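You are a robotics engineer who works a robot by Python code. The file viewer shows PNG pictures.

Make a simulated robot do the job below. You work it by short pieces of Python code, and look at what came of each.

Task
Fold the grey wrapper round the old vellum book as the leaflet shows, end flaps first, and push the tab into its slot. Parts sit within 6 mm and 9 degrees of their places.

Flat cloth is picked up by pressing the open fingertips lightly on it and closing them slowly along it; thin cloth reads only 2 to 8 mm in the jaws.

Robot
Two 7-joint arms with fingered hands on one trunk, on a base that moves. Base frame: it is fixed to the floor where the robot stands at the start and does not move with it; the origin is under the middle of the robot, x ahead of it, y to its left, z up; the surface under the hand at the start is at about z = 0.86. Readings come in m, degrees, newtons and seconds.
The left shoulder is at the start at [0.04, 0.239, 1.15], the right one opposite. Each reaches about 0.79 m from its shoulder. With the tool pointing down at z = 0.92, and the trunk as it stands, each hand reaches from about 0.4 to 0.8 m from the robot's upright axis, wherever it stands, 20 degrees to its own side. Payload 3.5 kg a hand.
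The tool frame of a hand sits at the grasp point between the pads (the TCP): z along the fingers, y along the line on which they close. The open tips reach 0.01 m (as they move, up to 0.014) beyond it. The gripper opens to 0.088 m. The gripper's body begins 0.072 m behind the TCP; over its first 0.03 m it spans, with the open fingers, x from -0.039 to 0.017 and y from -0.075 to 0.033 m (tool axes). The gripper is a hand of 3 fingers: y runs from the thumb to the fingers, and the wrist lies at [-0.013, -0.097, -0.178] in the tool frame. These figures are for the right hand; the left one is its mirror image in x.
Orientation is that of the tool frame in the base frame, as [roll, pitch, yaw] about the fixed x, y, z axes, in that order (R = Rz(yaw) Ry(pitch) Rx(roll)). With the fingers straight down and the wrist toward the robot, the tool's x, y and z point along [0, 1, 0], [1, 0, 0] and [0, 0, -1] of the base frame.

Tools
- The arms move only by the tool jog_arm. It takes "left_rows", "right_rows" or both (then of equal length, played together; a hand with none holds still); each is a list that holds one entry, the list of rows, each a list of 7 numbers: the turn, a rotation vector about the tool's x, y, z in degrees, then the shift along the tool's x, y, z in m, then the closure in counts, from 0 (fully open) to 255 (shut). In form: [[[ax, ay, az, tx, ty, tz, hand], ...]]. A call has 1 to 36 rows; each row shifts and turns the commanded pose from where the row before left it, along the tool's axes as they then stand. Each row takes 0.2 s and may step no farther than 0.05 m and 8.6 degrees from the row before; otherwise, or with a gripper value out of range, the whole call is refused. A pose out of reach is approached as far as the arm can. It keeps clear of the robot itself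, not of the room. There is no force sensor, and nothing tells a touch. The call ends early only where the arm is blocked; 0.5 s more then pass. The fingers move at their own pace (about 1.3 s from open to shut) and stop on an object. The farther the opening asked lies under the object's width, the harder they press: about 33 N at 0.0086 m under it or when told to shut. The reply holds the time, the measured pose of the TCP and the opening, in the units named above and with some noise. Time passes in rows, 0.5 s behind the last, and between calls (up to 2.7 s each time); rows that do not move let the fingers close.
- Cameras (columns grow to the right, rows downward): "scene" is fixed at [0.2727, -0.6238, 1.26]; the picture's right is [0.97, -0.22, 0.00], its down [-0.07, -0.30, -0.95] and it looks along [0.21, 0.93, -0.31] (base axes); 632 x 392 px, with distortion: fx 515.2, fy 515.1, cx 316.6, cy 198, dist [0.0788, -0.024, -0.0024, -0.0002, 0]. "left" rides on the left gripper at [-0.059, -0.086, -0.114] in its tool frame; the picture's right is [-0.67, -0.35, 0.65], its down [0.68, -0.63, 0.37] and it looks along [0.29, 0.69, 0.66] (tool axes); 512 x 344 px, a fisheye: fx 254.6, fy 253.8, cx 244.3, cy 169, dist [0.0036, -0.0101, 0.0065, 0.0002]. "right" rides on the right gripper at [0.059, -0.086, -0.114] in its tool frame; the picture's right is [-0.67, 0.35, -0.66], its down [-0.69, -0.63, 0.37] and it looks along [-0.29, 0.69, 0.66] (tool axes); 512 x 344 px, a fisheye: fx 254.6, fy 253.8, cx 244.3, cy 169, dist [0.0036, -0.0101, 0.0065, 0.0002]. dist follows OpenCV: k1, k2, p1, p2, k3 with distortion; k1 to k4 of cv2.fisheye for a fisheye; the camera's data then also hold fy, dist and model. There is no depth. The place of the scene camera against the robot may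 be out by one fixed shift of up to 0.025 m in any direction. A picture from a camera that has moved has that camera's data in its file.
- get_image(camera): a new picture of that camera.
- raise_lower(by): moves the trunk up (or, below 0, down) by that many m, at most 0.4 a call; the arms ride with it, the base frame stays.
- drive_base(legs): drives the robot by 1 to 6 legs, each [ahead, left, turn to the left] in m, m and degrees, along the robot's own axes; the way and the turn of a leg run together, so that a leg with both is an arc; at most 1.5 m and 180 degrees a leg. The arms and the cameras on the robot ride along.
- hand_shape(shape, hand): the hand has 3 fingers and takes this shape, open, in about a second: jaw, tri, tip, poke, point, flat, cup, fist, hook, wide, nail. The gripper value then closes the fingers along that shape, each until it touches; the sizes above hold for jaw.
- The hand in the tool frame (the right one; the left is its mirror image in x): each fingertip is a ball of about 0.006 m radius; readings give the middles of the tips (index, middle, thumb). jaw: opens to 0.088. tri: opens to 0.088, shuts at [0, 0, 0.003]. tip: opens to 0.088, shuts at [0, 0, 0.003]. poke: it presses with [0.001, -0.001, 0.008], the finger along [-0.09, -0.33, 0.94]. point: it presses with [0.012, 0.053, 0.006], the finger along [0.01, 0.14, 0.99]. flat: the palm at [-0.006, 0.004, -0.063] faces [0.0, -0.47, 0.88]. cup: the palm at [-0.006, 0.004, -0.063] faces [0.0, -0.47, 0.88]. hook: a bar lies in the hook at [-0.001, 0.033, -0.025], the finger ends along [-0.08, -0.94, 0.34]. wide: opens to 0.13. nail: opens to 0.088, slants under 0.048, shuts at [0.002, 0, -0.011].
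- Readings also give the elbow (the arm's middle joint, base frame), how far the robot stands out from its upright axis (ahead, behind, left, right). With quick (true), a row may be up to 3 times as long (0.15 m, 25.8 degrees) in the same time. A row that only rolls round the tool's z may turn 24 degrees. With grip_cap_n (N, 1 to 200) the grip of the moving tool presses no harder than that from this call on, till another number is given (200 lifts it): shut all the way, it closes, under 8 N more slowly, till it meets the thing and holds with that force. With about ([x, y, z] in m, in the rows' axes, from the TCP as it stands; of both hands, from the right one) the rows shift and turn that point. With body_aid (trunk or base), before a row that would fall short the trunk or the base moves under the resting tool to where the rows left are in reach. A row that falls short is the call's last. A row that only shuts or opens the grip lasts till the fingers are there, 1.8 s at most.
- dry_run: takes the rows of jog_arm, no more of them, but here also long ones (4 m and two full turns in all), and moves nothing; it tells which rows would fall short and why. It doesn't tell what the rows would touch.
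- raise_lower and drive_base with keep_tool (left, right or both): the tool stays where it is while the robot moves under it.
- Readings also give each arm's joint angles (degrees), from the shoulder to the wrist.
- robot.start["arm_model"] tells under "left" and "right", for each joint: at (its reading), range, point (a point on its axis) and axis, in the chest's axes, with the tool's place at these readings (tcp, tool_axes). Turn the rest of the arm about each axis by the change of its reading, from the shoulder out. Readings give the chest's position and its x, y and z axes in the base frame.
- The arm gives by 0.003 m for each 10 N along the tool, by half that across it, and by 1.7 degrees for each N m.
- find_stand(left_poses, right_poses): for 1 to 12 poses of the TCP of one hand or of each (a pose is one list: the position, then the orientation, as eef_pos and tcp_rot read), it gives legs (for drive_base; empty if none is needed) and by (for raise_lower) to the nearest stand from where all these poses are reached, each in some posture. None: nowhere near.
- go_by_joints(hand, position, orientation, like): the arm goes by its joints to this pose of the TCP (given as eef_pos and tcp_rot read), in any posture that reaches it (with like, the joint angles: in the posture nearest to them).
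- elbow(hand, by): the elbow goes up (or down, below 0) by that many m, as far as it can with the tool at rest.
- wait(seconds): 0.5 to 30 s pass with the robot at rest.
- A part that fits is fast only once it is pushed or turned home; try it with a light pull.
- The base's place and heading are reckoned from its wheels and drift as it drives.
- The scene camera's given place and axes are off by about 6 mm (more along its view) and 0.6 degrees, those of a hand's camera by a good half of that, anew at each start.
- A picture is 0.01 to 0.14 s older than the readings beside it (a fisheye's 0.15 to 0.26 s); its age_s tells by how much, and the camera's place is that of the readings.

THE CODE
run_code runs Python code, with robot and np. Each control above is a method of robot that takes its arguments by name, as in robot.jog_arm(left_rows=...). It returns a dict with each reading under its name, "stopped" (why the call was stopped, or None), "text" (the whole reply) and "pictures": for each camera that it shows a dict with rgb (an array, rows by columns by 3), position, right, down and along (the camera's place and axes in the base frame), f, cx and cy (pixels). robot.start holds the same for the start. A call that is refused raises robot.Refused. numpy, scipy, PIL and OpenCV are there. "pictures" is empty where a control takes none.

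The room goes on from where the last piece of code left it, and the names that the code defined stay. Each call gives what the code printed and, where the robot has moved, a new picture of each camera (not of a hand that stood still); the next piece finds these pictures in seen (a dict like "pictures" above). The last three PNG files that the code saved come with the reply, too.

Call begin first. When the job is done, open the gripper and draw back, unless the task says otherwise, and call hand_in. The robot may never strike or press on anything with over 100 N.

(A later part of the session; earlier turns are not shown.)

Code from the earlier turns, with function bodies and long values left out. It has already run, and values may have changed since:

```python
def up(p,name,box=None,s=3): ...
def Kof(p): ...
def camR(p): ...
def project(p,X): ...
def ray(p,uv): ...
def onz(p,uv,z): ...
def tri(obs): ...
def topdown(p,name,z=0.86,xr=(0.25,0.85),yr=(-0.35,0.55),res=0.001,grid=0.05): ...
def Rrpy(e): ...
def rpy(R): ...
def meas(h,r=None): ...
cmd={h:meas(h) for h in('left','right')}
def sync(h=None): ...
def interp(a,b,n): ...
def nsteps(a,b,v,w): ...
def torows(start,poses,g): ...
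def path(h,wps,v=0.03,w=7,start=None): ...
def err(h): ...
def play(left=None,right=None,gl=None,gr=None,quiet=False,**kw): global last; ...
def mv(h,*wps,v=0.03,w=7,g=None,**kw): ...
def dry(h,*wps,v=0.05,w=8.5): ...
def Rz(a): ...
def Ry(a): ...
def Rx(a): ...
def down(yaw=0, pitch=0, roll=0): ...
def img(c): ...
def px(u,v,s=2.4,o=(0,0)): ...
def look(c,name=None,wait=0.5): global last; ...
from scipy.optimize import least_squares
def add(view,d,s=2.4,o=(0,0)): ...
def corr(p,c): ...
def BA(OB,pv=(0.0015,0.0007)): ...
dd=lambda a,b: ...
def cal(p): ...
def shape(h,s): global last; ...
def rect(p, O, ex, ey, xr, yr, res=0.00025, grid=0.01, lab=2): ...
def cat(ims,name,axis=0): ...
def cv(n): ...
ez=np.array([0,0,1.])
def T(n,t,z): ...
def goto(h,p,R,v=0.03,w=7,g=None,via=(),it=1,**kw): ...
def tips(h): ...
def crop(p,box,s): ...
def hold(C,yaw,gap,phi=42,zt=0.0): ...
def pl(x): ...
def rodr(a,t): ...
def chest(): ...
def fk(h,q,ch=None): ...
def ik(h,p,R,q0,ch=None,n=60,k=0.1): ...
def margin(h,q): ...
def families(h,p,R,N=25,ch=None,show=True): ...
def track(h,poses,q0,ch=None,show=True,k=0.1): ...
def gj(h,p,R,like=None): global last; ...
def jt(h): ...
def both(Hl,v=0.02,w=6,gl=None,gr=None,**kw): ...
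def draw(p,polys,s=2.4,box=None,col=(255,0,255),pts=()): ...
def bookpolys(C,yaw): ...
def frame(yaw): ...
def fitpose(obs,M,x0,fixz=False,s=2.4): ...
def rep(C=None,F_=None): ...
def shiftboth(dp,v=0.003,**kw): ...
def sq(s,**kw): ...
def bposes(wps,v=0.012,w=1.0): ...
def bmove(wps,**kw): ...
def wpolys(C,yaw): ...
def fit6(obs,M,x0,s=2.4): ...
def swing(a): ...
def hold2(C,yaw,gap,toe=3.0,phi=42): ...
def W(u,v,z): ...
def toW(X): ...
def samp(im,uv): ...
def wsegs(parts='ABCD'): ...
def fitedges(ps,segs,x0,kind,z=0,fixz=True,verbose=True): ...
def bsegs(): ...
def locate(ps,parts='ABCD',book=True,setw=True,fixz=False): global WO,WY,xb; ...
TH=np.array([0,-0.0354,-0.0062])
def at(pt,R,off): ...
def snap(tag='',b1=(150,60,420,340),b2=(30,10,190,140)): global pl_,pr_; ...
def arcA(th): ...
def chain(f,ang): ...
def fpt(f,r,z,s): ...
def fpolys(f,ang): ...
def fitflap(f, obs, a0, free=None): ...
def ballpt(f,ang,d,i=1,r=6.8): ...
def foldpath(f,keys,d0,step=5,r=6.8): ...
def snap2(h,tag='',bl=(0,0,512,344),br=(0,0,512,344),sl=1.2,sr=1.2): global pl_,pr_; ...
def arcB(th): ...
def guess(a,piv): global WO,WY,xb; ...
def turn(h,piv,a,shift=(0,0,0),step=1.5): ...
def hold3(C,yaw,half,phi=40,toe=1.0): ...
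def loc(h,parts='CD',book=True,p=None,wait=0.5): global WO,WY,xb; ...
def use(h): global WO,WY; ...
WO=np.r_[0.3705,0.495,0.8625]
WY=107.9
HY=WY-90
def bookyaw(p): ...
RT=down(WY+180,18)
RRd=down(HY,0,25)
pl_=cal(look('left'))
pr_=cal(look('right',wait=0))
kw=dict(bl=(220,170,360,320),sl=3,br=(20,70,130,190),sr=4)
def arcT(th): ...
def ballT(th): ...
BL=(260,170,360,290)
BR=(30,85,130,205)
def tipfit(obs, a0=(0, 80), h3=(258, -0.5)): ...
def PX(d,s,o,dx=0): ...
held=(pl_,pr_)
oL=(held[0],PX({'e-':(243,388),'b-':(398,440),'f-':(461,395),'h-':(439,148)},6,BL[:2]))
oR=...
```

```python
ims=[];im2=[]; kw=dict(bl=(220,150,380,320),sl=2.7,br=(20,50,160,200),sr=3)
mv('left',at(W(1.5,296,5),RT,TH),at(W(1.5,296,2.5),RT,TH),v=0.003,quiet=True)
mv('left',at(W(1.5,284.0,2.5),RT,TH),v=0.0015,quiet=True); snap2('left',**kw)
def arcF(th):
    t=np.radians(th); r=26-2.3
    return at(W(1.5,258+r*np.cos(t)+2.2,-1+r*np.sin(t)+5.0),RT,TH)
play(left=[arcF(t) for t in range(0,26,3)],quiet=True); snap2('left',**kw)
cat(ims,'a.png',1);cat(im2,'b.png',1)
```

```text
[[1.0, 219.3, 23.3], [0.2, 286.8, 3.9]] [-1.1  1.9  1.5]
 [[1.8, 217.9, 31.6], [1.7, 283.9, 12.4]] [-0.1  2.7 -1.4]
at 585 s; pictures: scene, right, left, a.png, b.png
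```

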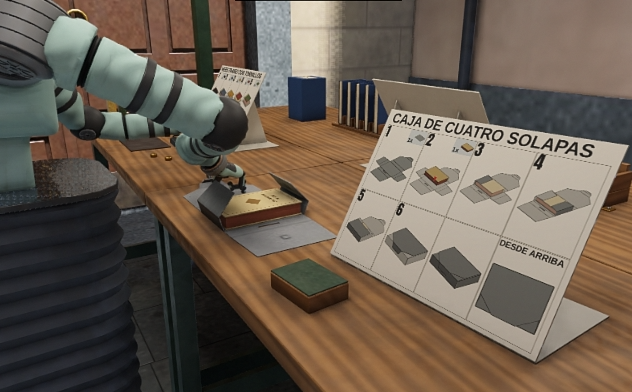

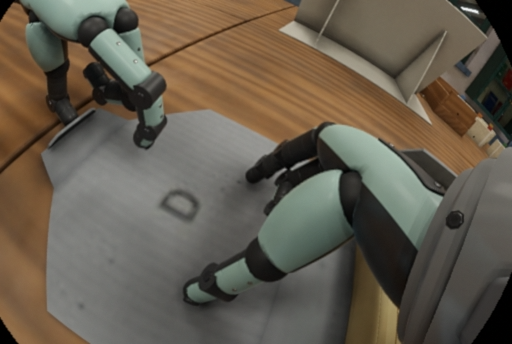

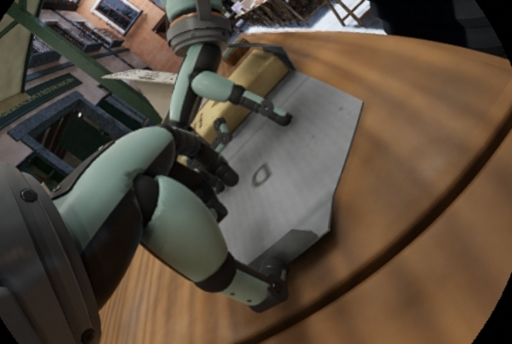

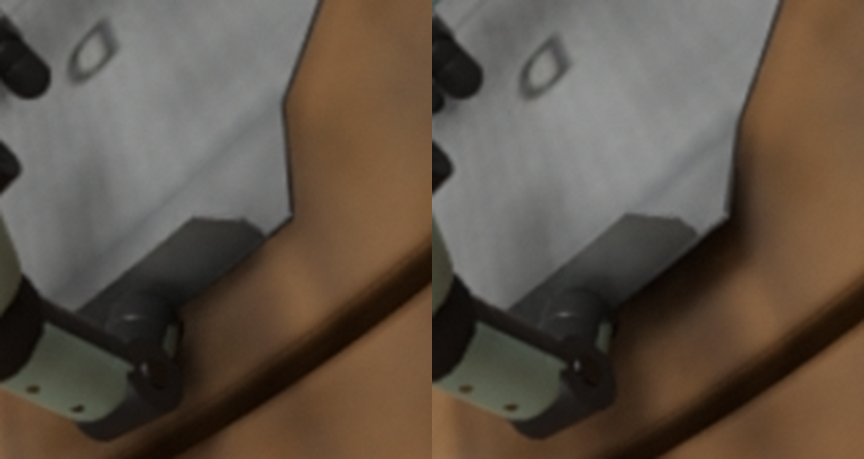

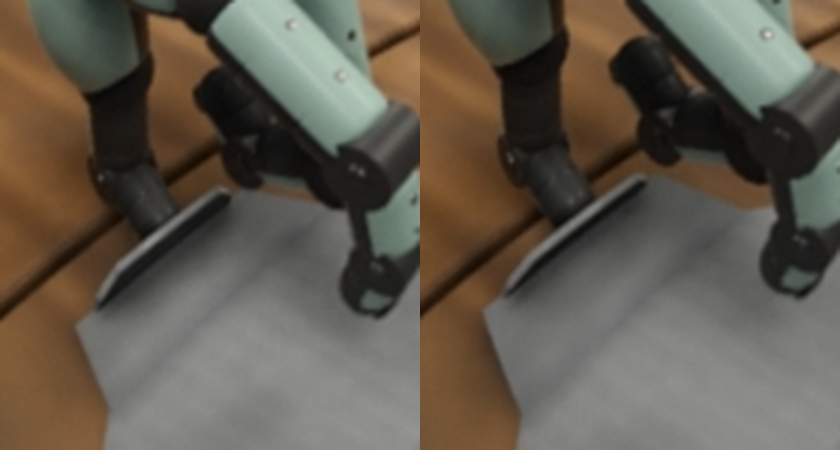

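```python
ims=[];im2=[]
play(left=[arcF(t) for t in range(27,64,3)],quiet=True); snap2('left',**kw)
mv('left',at(W(1.5,296,24),RT,TH),v=0.003,quiet=True); last=robot.wait(seconds=0.5); snap2('left',**kw)
cat(ims,'a.png',1);cat(im2,'b.png',1)
```

```text
[[2.3, 206.1, 45.0], [1.2, 272.3, 26.1]] [0.4 1.8 0.6]
 [[1.5, 230.2, 42.7], [1.3, 295.2, 23.5]] [-0.4  0.7 -0.8]
at 594 s; pictures: scene, right, left, a.png, b.png
```

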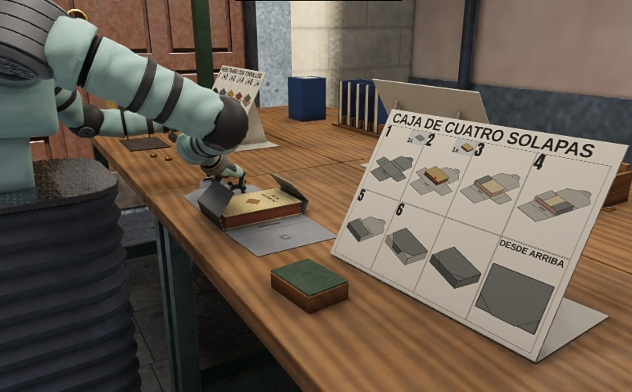

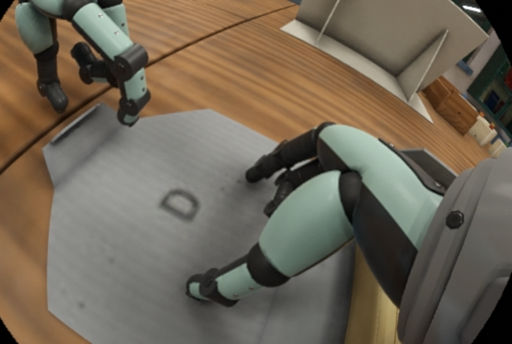

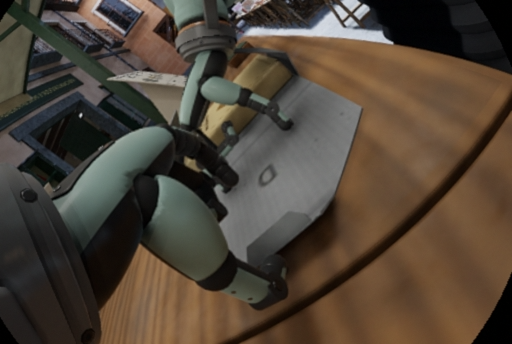

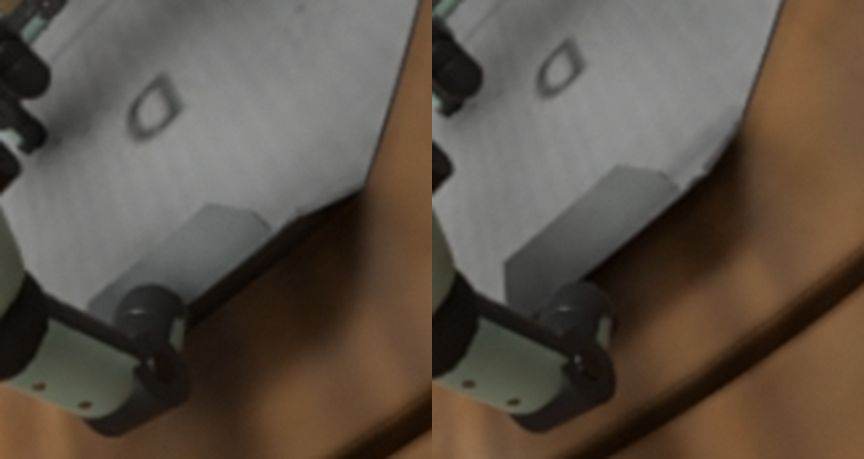

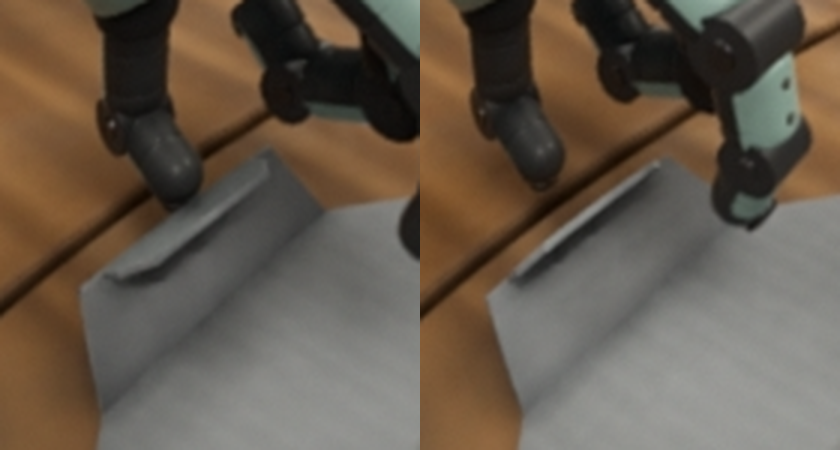

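```python
ims=[];im2=[]
def ballF(th):
    d=20-4*(th-33)/70; t=np.radians(th)
    return at(W(1.5,258+d*np.cos(t)+5.5*np.sin(t),max(5,-1+d*np.sin(t)-6.3*np.cos(t))),RT,TH)
mv('left',at(W(1.5,296,5.5),RT,TH),ballF(33),v=0.003,quiet=True)
play(left=[ballF(t) for t in range(36,105,4)],quiet=True); snap2('left',**kw); held=(pl_,pr_)
mv('left',at(W(1.5,275,15),RT,TH),at(W(1.5,292,18),RT,TH),v=0.003,quiet=True); last=robot.wait(seconds=0.5); snap2('left',**kw)
BL=(240,160,360,300); BR=(30,75,150,215)
cat([crop(held[0],BL,5),crop(pl_,BL,5)],'a.png',1);cat([crop(held[1],BR,5),crop(pr_,BR,5)],'b.png',1)
```

```text
[[2.8, 194.4, 34.8], [2.0, 260.0, 14.8]] [ 0.9  1.4 -0.6]
 [[2.7, 224.2, 37.5], [1.9, 289.8, 17.3]] [ 0.7 -1.3  0. ]
at 607 s; pictures: scene, left, a.png, b.png
```

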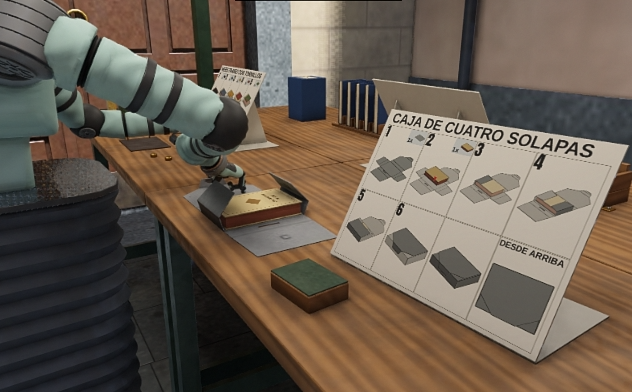

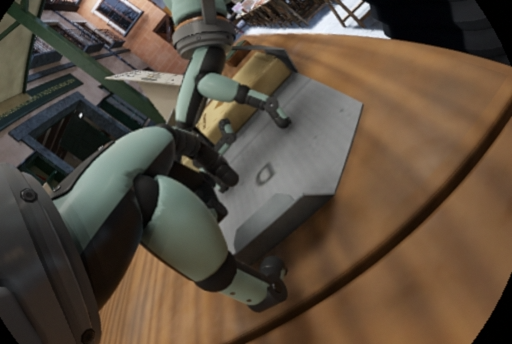

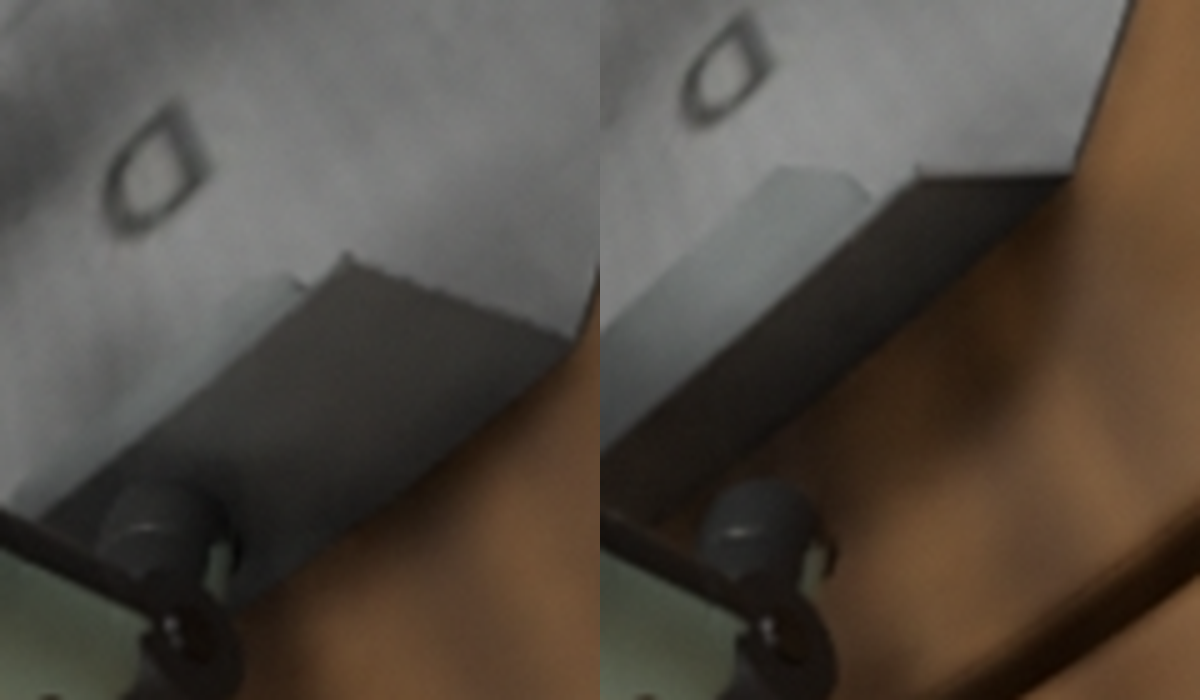

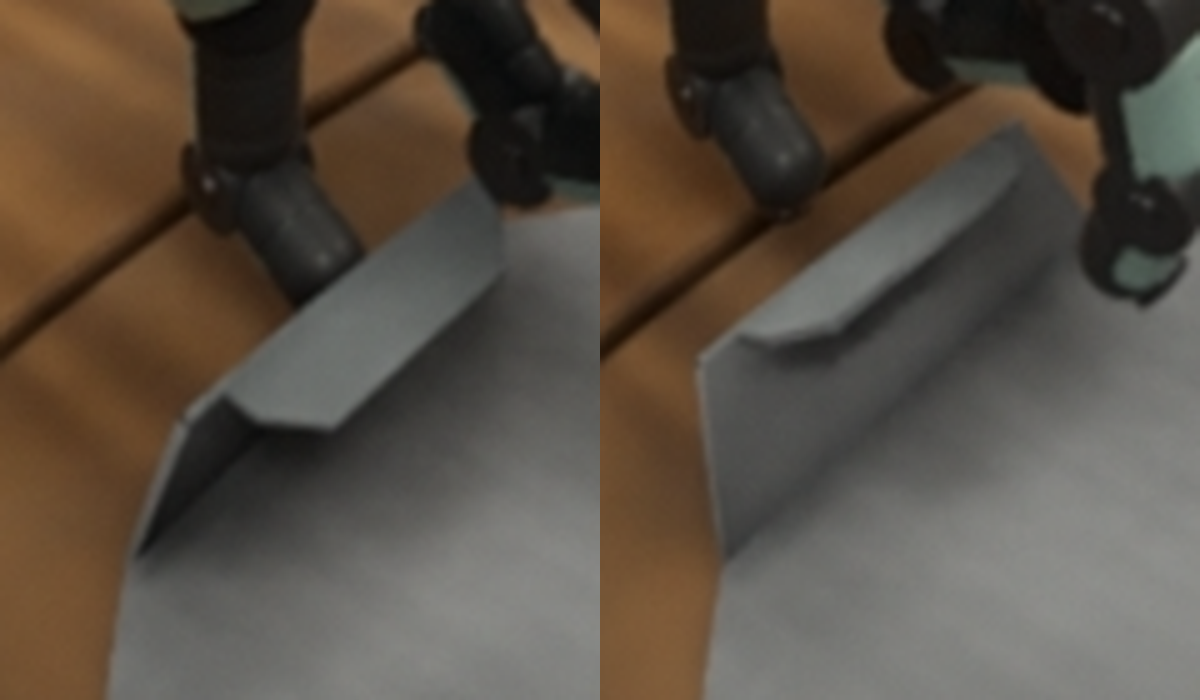

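```python
oL=(pl_,PX({'e-':(778,168),'b-':(876,203),'f-':(919,168),'h-':(1076,172)},5,BL[:2],600))
oR=(pr_,PX({'e-':(836,329),'e+':(1022,172),'b-':(743,333),'f-':(702,360),'f+':(1015,120),'h-':(722,565)},5,BR[:2],600))
tipfit([oL],(70,94));tipfit([oR],(70,94));tipfit([oL,oR],(70,94))
oL=(held[0],PX({'b-':(305,292),'f-':(349,257),'h-':(577,342)},5,BL[:2]))
oR=(held[1],PX({'e-':(333,430),'e+':(504,268),'b-':(226,388),'f-':(182,420),'h-':(134,560)},5,BR[:2]))
tipfit([oL,oR],(100,94))
```

```text
front,tab [71.6 91.9] rms 0.21
front,tab [75.3 89.3] rms 0.88
front,tab [72.8 92. ] rms 0.75
front,tab [108.6  95.3] rms 0.6
at 607 s; pictures: none, as the robot has not moved
```

```python
use('left'); mv('left',at(W(1.5,305,30),RT,TH),at(W(1.5,315,110),RT,TH),v=0.015,quiet=True)
use('right'); mv('right',(cmd['right'][0]+ez*0.02,None),v=0.006,quiet=True)
goto('right',W(-20,-150,120),down(HY,0,40),via=[(W(0,150,125),RRd),(W(0,-40,135),RRd)],it=0); pr_=loc('right')
shape('left','tip'); use('left')
RL=down(HY,0,-35); w=[(W(0,220,120),RL),(W(0,170,40),RL)]
print(dry('left',*w)); o=track('left',path('left',w),last['left_joint angles'])
```

```text
right t 616.2 [0.3983, 0.3447, 0.9795] [-179.9, -40.2, 107.5] open 0.082 err [-0.0007  0.0001 -0.003 ] [ 0.2  0.1 -0.1]
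fit [  0.3727   0.4917   0.8622 108.1881] n 131 med px 0.15
book rel [ 0.5 -2.9 31.8] 0.86
left tip 0.0821 [[-0.0013, 0.0497, 0.002], [0.0065, -0.0034, -0.0384], [-0.0009, -0.049, 0.0028]]
every row is in reach
left fingertips at the last pose, as now bent (base frame): [[0.368, 0.67, 0.901], [0.309, 0.682, 0.93], [0.273, 0.64, 0.902]]
left 0 [  32.   40.  -14.   85.  129. -100.  -33.] m 35 e 0.0 elb [-0.03  0.87  1.06]
left 3 [ 26.  39. -11.  92. 118. -89. -17.] m 46 e 0.0 elb [-0.05  0.86  1.05]
left 6 [ 22.  38. -11. 100. 104. -78.   2.] m 44 e 0.0 elb [-0.07  0.85  1.04]
left 10 [ 19.  39. -15. 110.  82. -70.  38.] m 34 e 0.0 elb [-0.09  0.85  1.03]
left 13 [ 19.  38. -18. 116.  68. -76.  69.] m 28 e 0.0 elb [-0.09  0.85  1.03]
left 17 [ 17.  28. -26. 107.  53. -65.  63.] m 37 e 0.0 elb [-0.08  0.8   0.99]
at 618 s; pictures: scene, right, left
```

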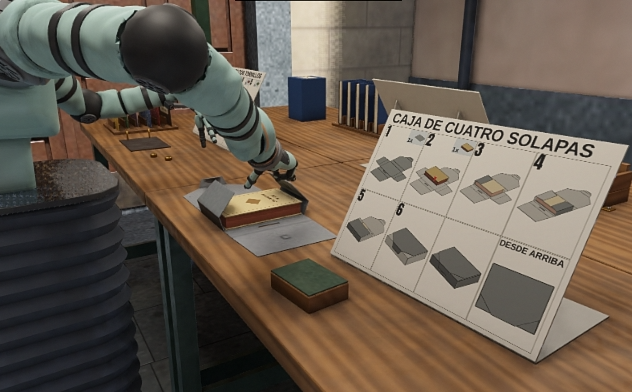

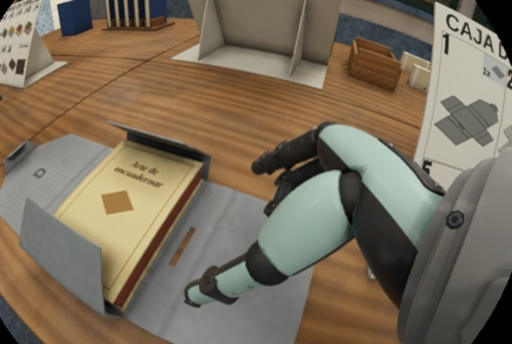

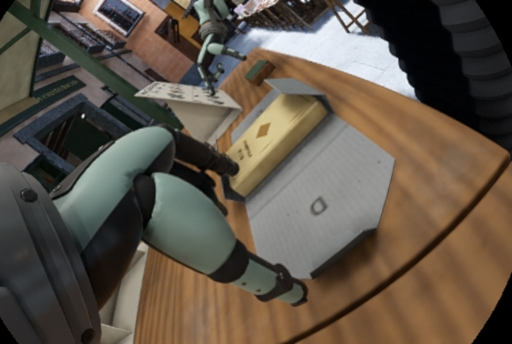

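```python
use('left'); goto('left',W(0,160,22),RL,via=[(W(0,220,120),RL),(W(0,165,80),RL)]); jt('left')
mv('left',(W(0,160,2.5),None),v=0.004); print(toW(tips('left')).tolist())
use('right'); RR=down(HY-0.8,0,42)
goto('right',W(0,-80,17),RR,v=0.015,via=[(W(0,-95,45),RR)]); print(toW(tips('right')).tolist())
for k in range(8):
    t_=toW(tips('right'))[[0,2]]; rem=-64.7-t_[:,1].mean()
    if rem<0.6: break
    mv('right',(cmd['right'][0]+frame(WY)[:,1]*min(rem,7 if k==0 else 3)/1000,None),v=0.0015,quiet=True); print(toW(tips('right'))[[0,2]].tolist())
mv('right',(cmd['right'][0]-frame(WY)[:,1]*0.012,None),(W(-20,-150,120),None),v=0.015,quiet=True)
pr_=loc('right')
```

```text
left t 625.8 [0.3218, 0.6483, 0.8838] [-179.7, 35.0, 107.9] open 0.0809 err [-0.0016  0.001  -0.0007] [-0.1  0.2  0. ]
left [15.8, 25.9, -26.8, 104.4, 50.5, -62.7, 61.5] elbow [-0.0856, 0.7895, 0.987]
left t 627.1 [0.3206, 0.65, 0.867] [-179.7, 35.1, 107.8] open 0.0808 err [-0.0028  0.0027  0.002 ] [-0.2  0.2 -0.1]
[[47.4, 161.6, 3.8], [-5.0, 190.8, 32.2], [-53.1, 161.5, 5.6]]
right t 630.9 [0.397, 0.4185, 0.8794] [179.9, -42.0, 106.8] open 0.082 err [-0.0006  0.0028 -0.0001] [ 0.  -0.1 -0.2]
[[49.2, -76.7, 16.1], [-3.6, -109.3, 41.0], [-49.6, -75.1, 16.9]]
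[[48.5, -71.9, 16.0], [-51.5, -71.8, 15.2]]
[[48.1, -66.8, 14.5], [-50.3, -65.6, 14.6]]
[[49.1, -65.8, 15.0], [-46.7, -65.1, 15.6]]
[[48.8, -65.8, 14.8], [-47.0, -65.1, 15.4]]
[[48.4, -64.9, 15.4], [-47.5, -64.2, 16.0]]
fit [  0.3715   0.4908   0.8622 108.1822] n 120 med px 0.14
book rel [ 1.4  1.8 31.8] -0.82
at 638 s; pictures: scene, right, left
```

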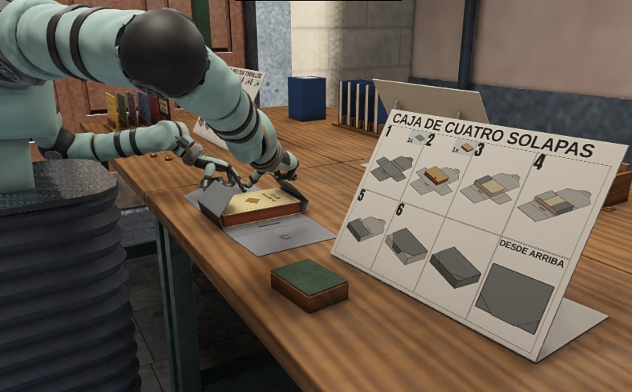

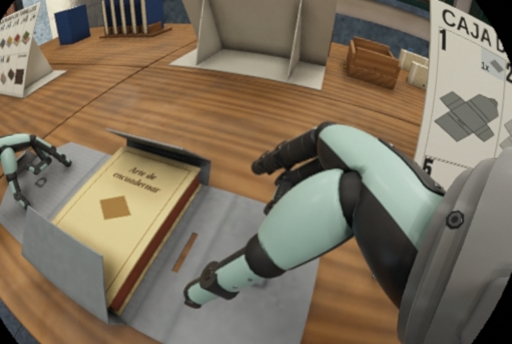

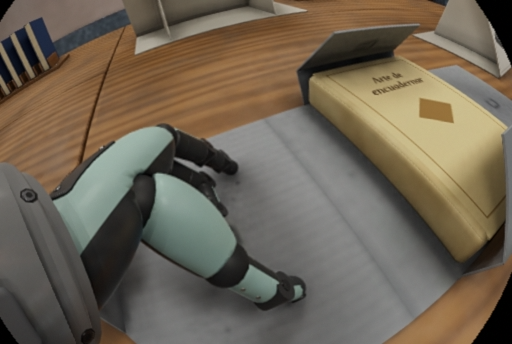

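```python
use('right'); shape('right','nail'); RC=down(WY,18)
w1=at(W(-45,-225,80),RC,TH); w2=at(W(-45,-238,13),RC,TH); print(dry('right',w1,w2))
goto('right',*w1,g=90); jt('right')
goto('right',*w2,v=0.012); jt('right')
pr_=cal(look('right')); rect(pr_,W(0,0,-0.5),frame(WY)[:,0],frame(WY)[:,1],(-0.12,0.02),(-0.26,-0.16),res=0.000125,grid=0.005).save('a.png')
for z in (7,4,2):
    mv('right',at(W(-45,-238,z),RC,TH),v=0.003,quiet=True); print(z,toW(tips('right'))[2],err('right')[0])
```

```text
right nail 0.0873 [[0.0007, 0.0489, 0.0018], [-0.0078, -0.003, -0.0395], [-0.0011, -0.0515, 0.0014]]
every row is in reach
right fingertips at the last pose, as now bent (base frame): [[0.377, 0.332, 0.892], [0.404, 0.275, 0.916], [0.407, 0.242, 0.862]]
right t 645.4 [0.3856, 0.2985, 0.948] [161.9, 0.2, -162.0] open 0.0565 err [-0.0022  0.0017  0.0005] [ 0.2 -0.2 -0.2]
right [66.4, 79.7, -96.5, 95.3, -29.4, 54.6, 54.0] elbow [0.2749, 0.0112, 1.2625]
right t 647.8 [0.3922, 0.2825, 0.881] [162.4, -0.4, -161.6] open 0.0565 err [ 0.0003 -0.0019  0.0005] [-0.5  0.3  0.2]
right [58.6, 72.5, -95.5, 84.4, -28.5, 57.1, 45.4] elbow [0.2785, 0.0218, 1.2188]
7 [ -44.2 -238.9    7.8] [ 0.0012 -0.0009  0.0014]
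4 [ -43.6 -237.7    3.3] [ 0.0014  0.0005 -0.0001]
2 [ -45.  -238.1    3.7] [ 0.0008 -0.0004  0.0002]
at 653 s; pictures: scene, right, a.png
```

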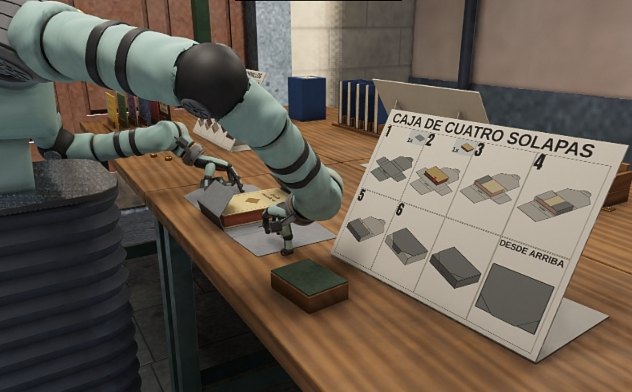

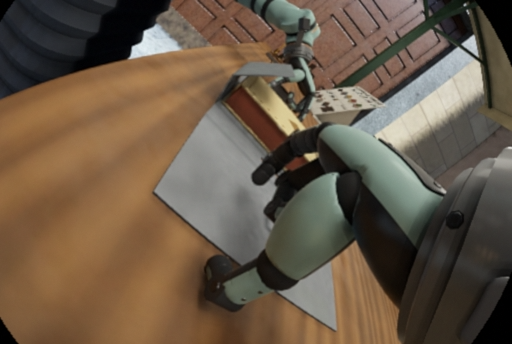

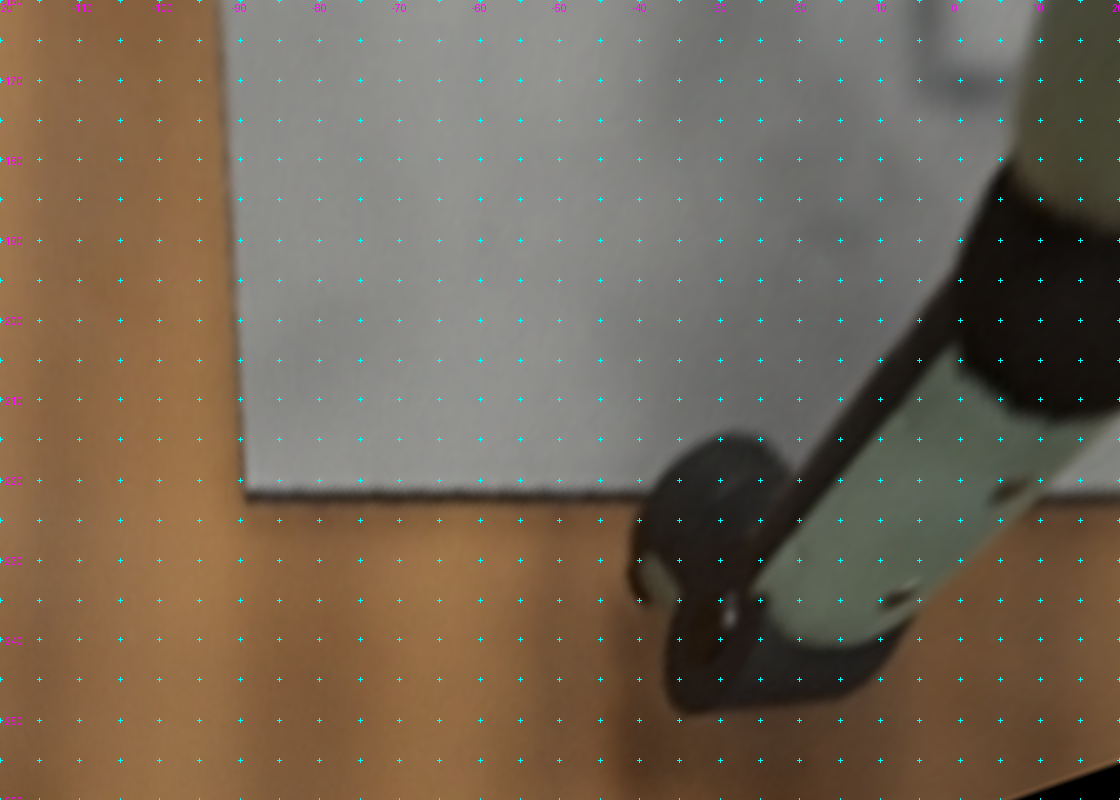

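```python
ims=[];im2=[]; kw=dict(bl=(380,60,512,200),sl=3,br=(100,100,370,340),sr=1.8)
mv('right',at(W(-45,-226,0.8),RC,TH),v=0.002,quiet=True)
mv('right',at(W(-45,-219,1.5),RC,TH),v=0.001,quiet=True); snap2('right',**kw)
mv('right',at(W(-45,-219,7),RC,TH),v=0.001,quiet=True)
mv('right',at(W(-45,-218.3,18),RC,TH),v=0.002,quiet=True); snap2('right',**kw)
cat(im2,'b.png',1)
```

```text
[[-43.5, -155.3, 25.9], [-44.2, -224.1, 6.2]] [ 1.4 -3.7  4.1]
 [[-44.6, -153.8, 39.0], [-44.3, -220.5, 19.4]] [ 0.1 -2.8  0.5]
at 662 s; pictures: scene, right, left, b.png
```

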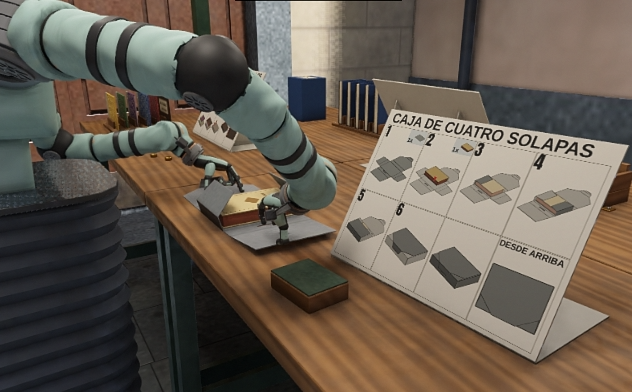

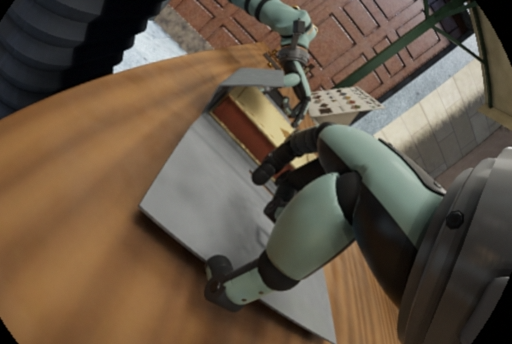

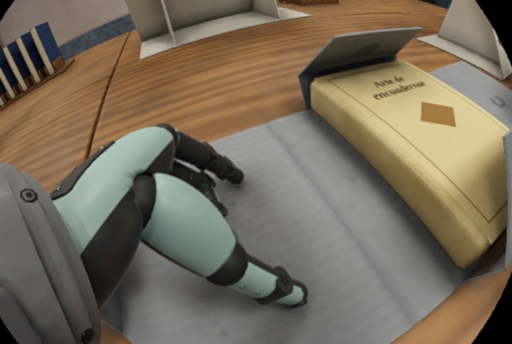

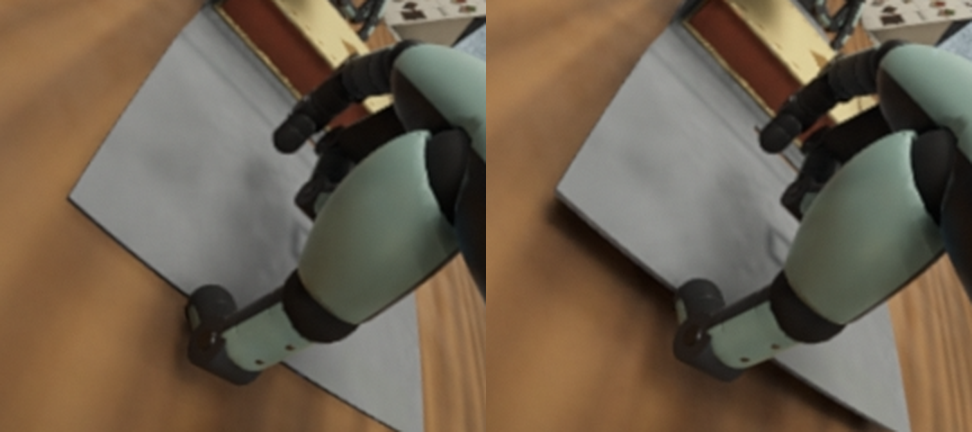

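```python
def arcC(th):
    t=np.radians(th); r=115-4.0
    return at(W(-45,-106-r*np.cos(t)-2,-1+r*np.sin(t)+5.0),RC,TH)
ims=[];im2=[]
play(right=[arcC(t) for t in np.arange(9,54,2)],quiet=True); snap2('right',**kw); s1=look('scene',wait=0)
mv('right',(cmd['right'][0]+frame(WY)@[-0.005,-0.05,0.015],None),v=0.006,quiet=True); last=robot.wait(seconds=0.5); snap2('right',**kw); s2=look('scene',wait=0)
cat(im2,'b.png',1); cat([crop(x,(180,150,350,270),3.5) for x in (s1,s2)],'a.png',1)
```

```text
[[-44.0, -110.3, 115.5], [-44.9, -176.6, 96.8]] [ 0.7 -2.9  2.4]
 [[-49.1, -157.0, 128.2], [-48.8, -224.1, 108.8]] [ 0.8  0.6 -0.2]
at 673 s; pictures: scene, right, left, b.png, a.png
```

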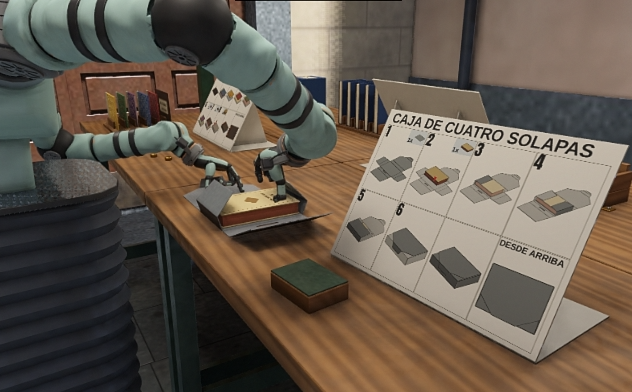

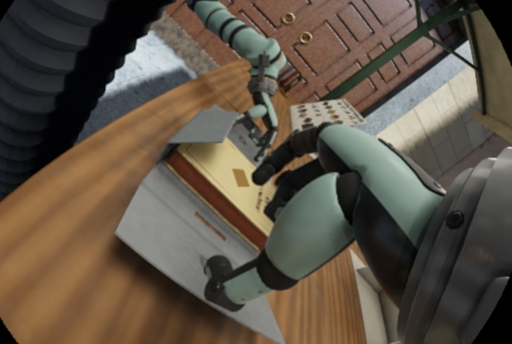

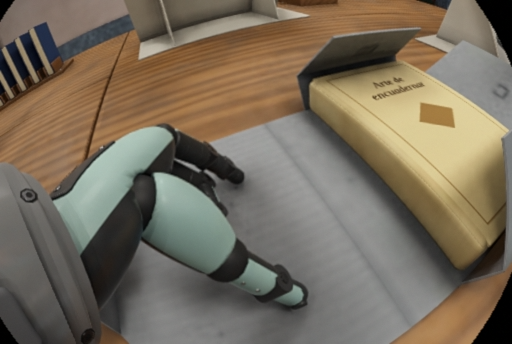

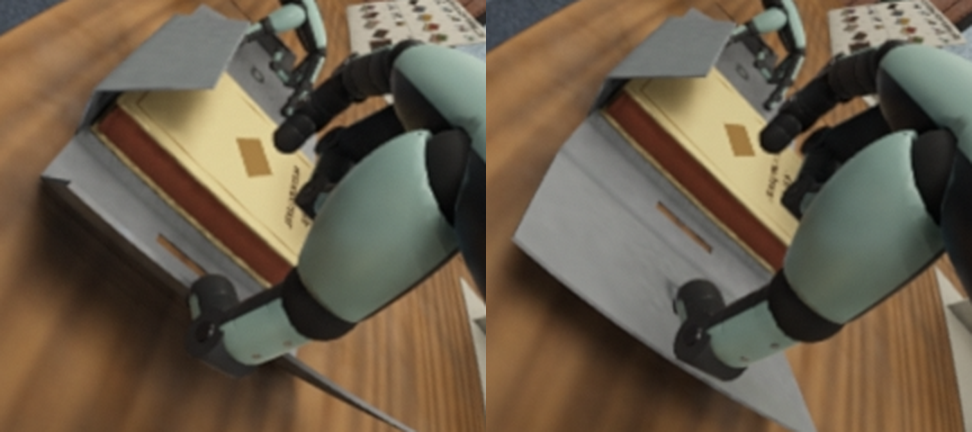

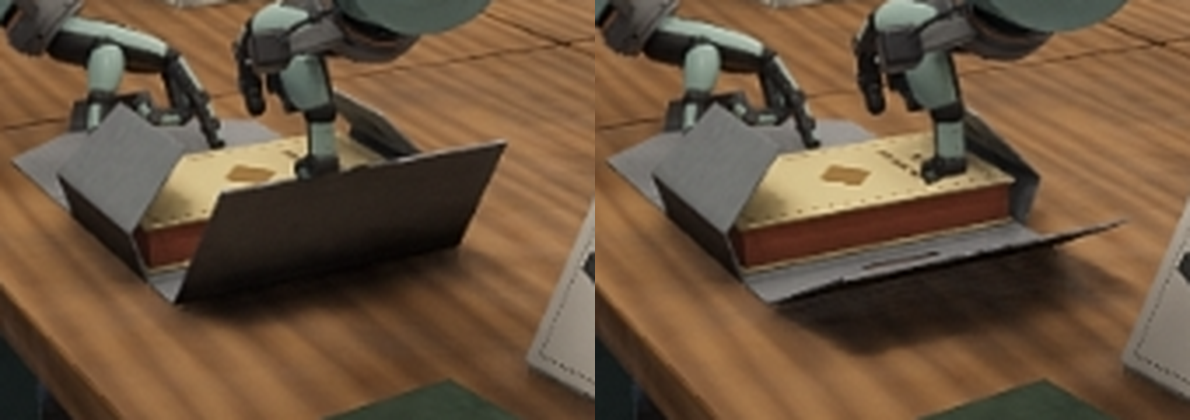

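```python
use('right'); shape('right','tip'); RRp=down(HY,0,40)
goto('right',W(0,-140,130),RRp); jt('right')
pr_=cal(look('right')); sg,K=bsegs(); yb=fitedges([pr_],sg,[WO[0],WO[1],0.894,WY-0.8],K,fixz=True); print(toW(yb[:3]),yb[3]-WY)
draw(pr_,fpolys('C',(0,22))+fpolys('A',(68,66))+fpolys('B',(68,66))).save('b.png')
goto('right',W(0,-35,50),RRp,v=0.02); mv('right',(W(0,-35,34.5),None),v=0.004); print(toW(tips('right')).tolist())
use('left'); mv('left',(cmd['left'][0]+ez*0.06,None),v=0.01,quiet=True); shape('left','nail')
RDs=down(WY+180+36.9,18); nD=np.array([-0.6,0.8]); e0=np.array([-68.,236.])
def Dp(off,z): q=e0+nD*off; return W(q[0],q[1],z)
w1=at(Dp(16,70),RDs,TH); w2=at(Dp(16,13),RDs,TH); print(dry('left',w1,w2))
goto('left',*w1,g=90); goto('left',*w2,v=0.012); jt('left')
pl_=cal(look('left')); rect(pl_,W(0,0,-1),frame(WY)[:,0],frame(WY)[:,1],(-0.13,0.01),(0.19,0.29),res=0.000125,grid=0.005).save('a.png')
```

```text
right tip 0.0816 [[-0.0004, 0.0497, 0.002], [-0.0078, -0.003, -0.0395], [-0.0003, -0.0502, 0.0011]]
right t 679.6 [0.4154, 0.3572, 0.9924] [180.0, -40.1, 108.0] open 0.0806 err [ 0.0002 -0.0006 -0.0001] [0.1 0.  0.3]
right [65.4, 85.1, -91.7, 119.1, 24.9, -13.5, 121.9] elbow [0.256, -0.0051, 1.2782]
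fit [  0.3704   0.4974   0.894  106.7313] n 128 med px 0.16
[ 1.1  6.7 31.5] -1.450882871405014
right t 683.4 [0.3819, 0.4582, 0.9106] [-179.4, -39.8, 107.2] open 0.0806 err [-0.0005  0.0007 -0.0019] [-0.3  0.4 -0.1]
right t 684.8 [0.3808, 0.4566, 0.8997] [-179.8, -40.0, 107.7] open 0.0814 err [-0.0016 -0.0009  0.0027] [-0.   0.1  0.1]
[[46.9, -33.7, 35.6], [-4.9, -66.7, 62.5], [-53.3, -33.3, 37.7]]
left nail 0.0792 [[-0.0002, 0.0463, 0.0032], [0.0065, -0.0034, -0.0384], [-0.0005, -0.051, 0.0007]]
every row is in reach
left fingertips at the last pose, as now bent (base frame): [[0.285, 0.663, 0.891], [0.241, 0.703, 0.916], [0.209, 0.716, 0.864]]
left t 691.2 [0.2515, 0.6886, 0.9371] [162.3, 0.0, 54.8] open 0.057 err [ 0.0002  0.0012 -0.0004] [ 0.2  0.2 -0.1]
left t 693.5 [0.252, 0.6864, 0.8799] [161.9, 0.0, 55.1] open 0.057 err [ 0.0007 -0.001  -0.0006] [-0.1 -0.1  0.2]
left [13.7, 48.2, -34.8, 111.2, 73.2, -41.6, -10.6] elbow [-0.1316, 0.8703, 1.0454]
at 694 s; pictures: scene, right, left, b.png, a.png
```

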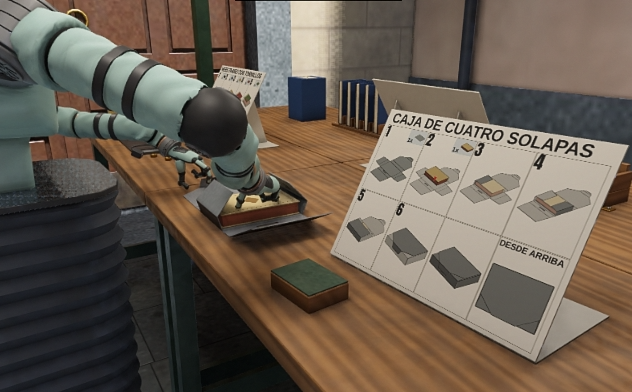

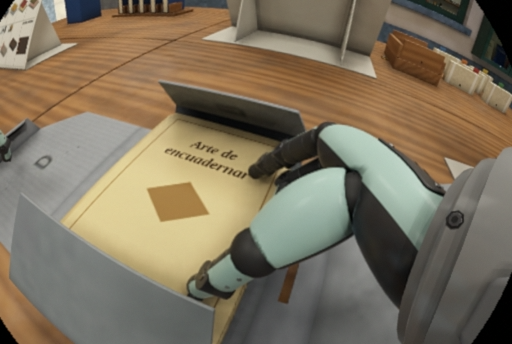

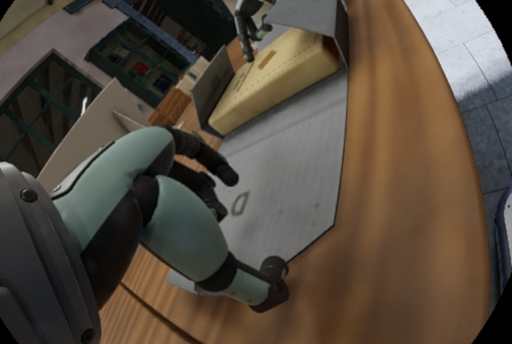

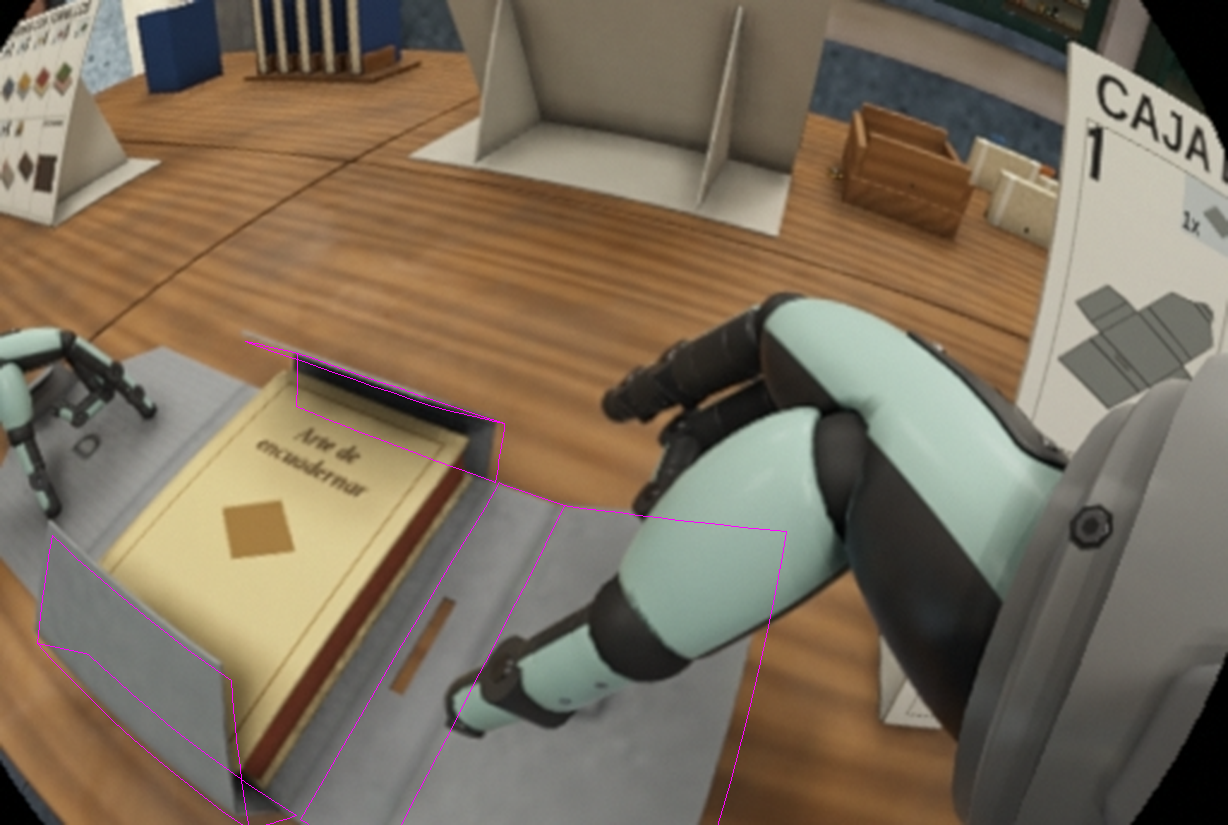

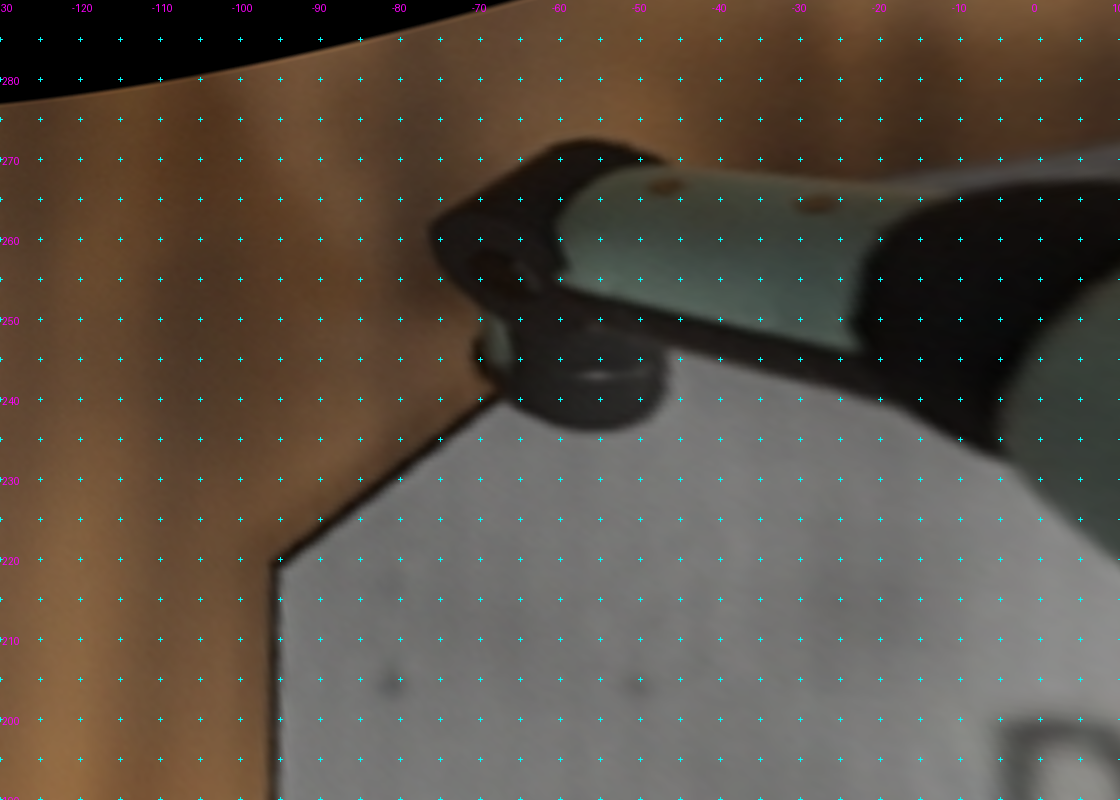

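```python
e0=np.array([-68.,239.5]); ims=[];im2=[]; kw=dict(bl=(160,100,400,340),sl=1.8,br=(0,80,160,260),sr=2.4)
for z in (7,4,1.8):
    mv('left',at(Dp(12,z),RDs,TH),v=0.003,quiet=True); print(z,toW(tips('left'))[2],err('left')[0])
mv('left',at(Dp(4,1.5),RDs,TH),v=0.002,quiet=True)
mv('left',at(Dp(-2.5,2.2),RDs,TH),v=0.001,quiet=True); snap2('left',**kw)
mv('left',at(Dp(-2.5,7),RDs,TH),v=0.001,quiet=True)
mv('left',at(Dp(-3.2,18),RDs,TH),v=0.002,quiet=True); snap2('left',**kw)
cat(ims,'a.png',1)
```

```text
7 [-75.6 247.8   6.6] [ 0.0009  0.0001 -0.001 ]
4 [-75.4 248.9   5. ] [0.0007 0.0012 0.0004]
1.8 [-74.  249.2   4.8] [0.0009 0.001  0.0025]
 [[-28.4, 189.5, 24.5], [-69.1, 244.9, 4.2]] [-2.6  5.   2.4]
 [[-25.4, 189.1, 36.5], [-65.6, 241.9, 17.5]] [ 0.3  5.2 -1.7]
at 706 s; pictures: scene, right, left, a.png
```

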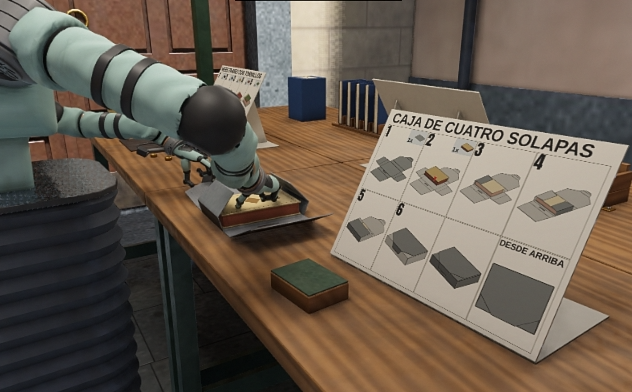

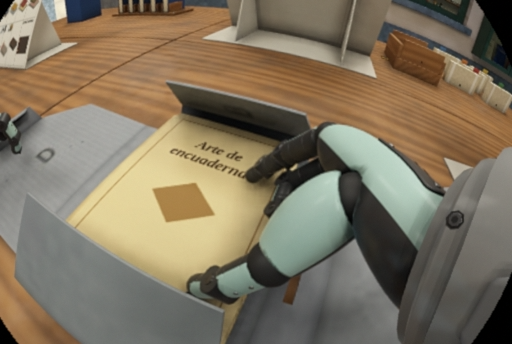

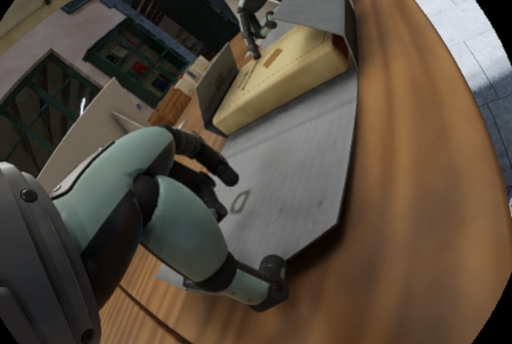

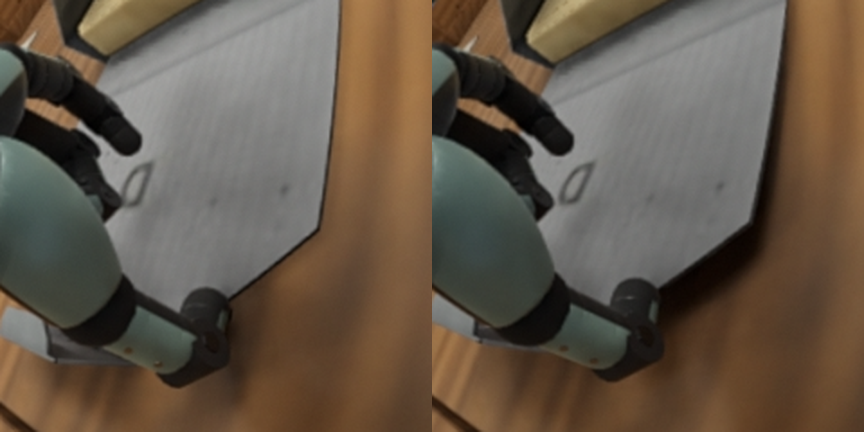

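```python
def arcD(th):
    t=np.radians(th); r=123.5-4.0
    return at(W(-66,116+r*np.cos(t)+1.6,-1+r*np.sin(t)+4.5),RDs,TH)
ims=[];im2=[]
play(left=[arcD(t) for t in np.arange(8,31,2)],quiet=True); snap2('left',**kw)
play(left=[arcD(t) for t in np.arange(32,53,2)],quiet=True); snap2('left',**kw)
cat(ims,'a.png',1)
```

```text
[[-25.9, 172.0, 83.4], [-66.2, 224.4, 63.4]] [-0.4  3.8 -0.1]
 [[-23.8, 137.4, 118.2], [-64.1, 189.6, 97.9]] [ 1.7 -1.   0.2]
at 713 s; pictures: scene, left, a.png
```

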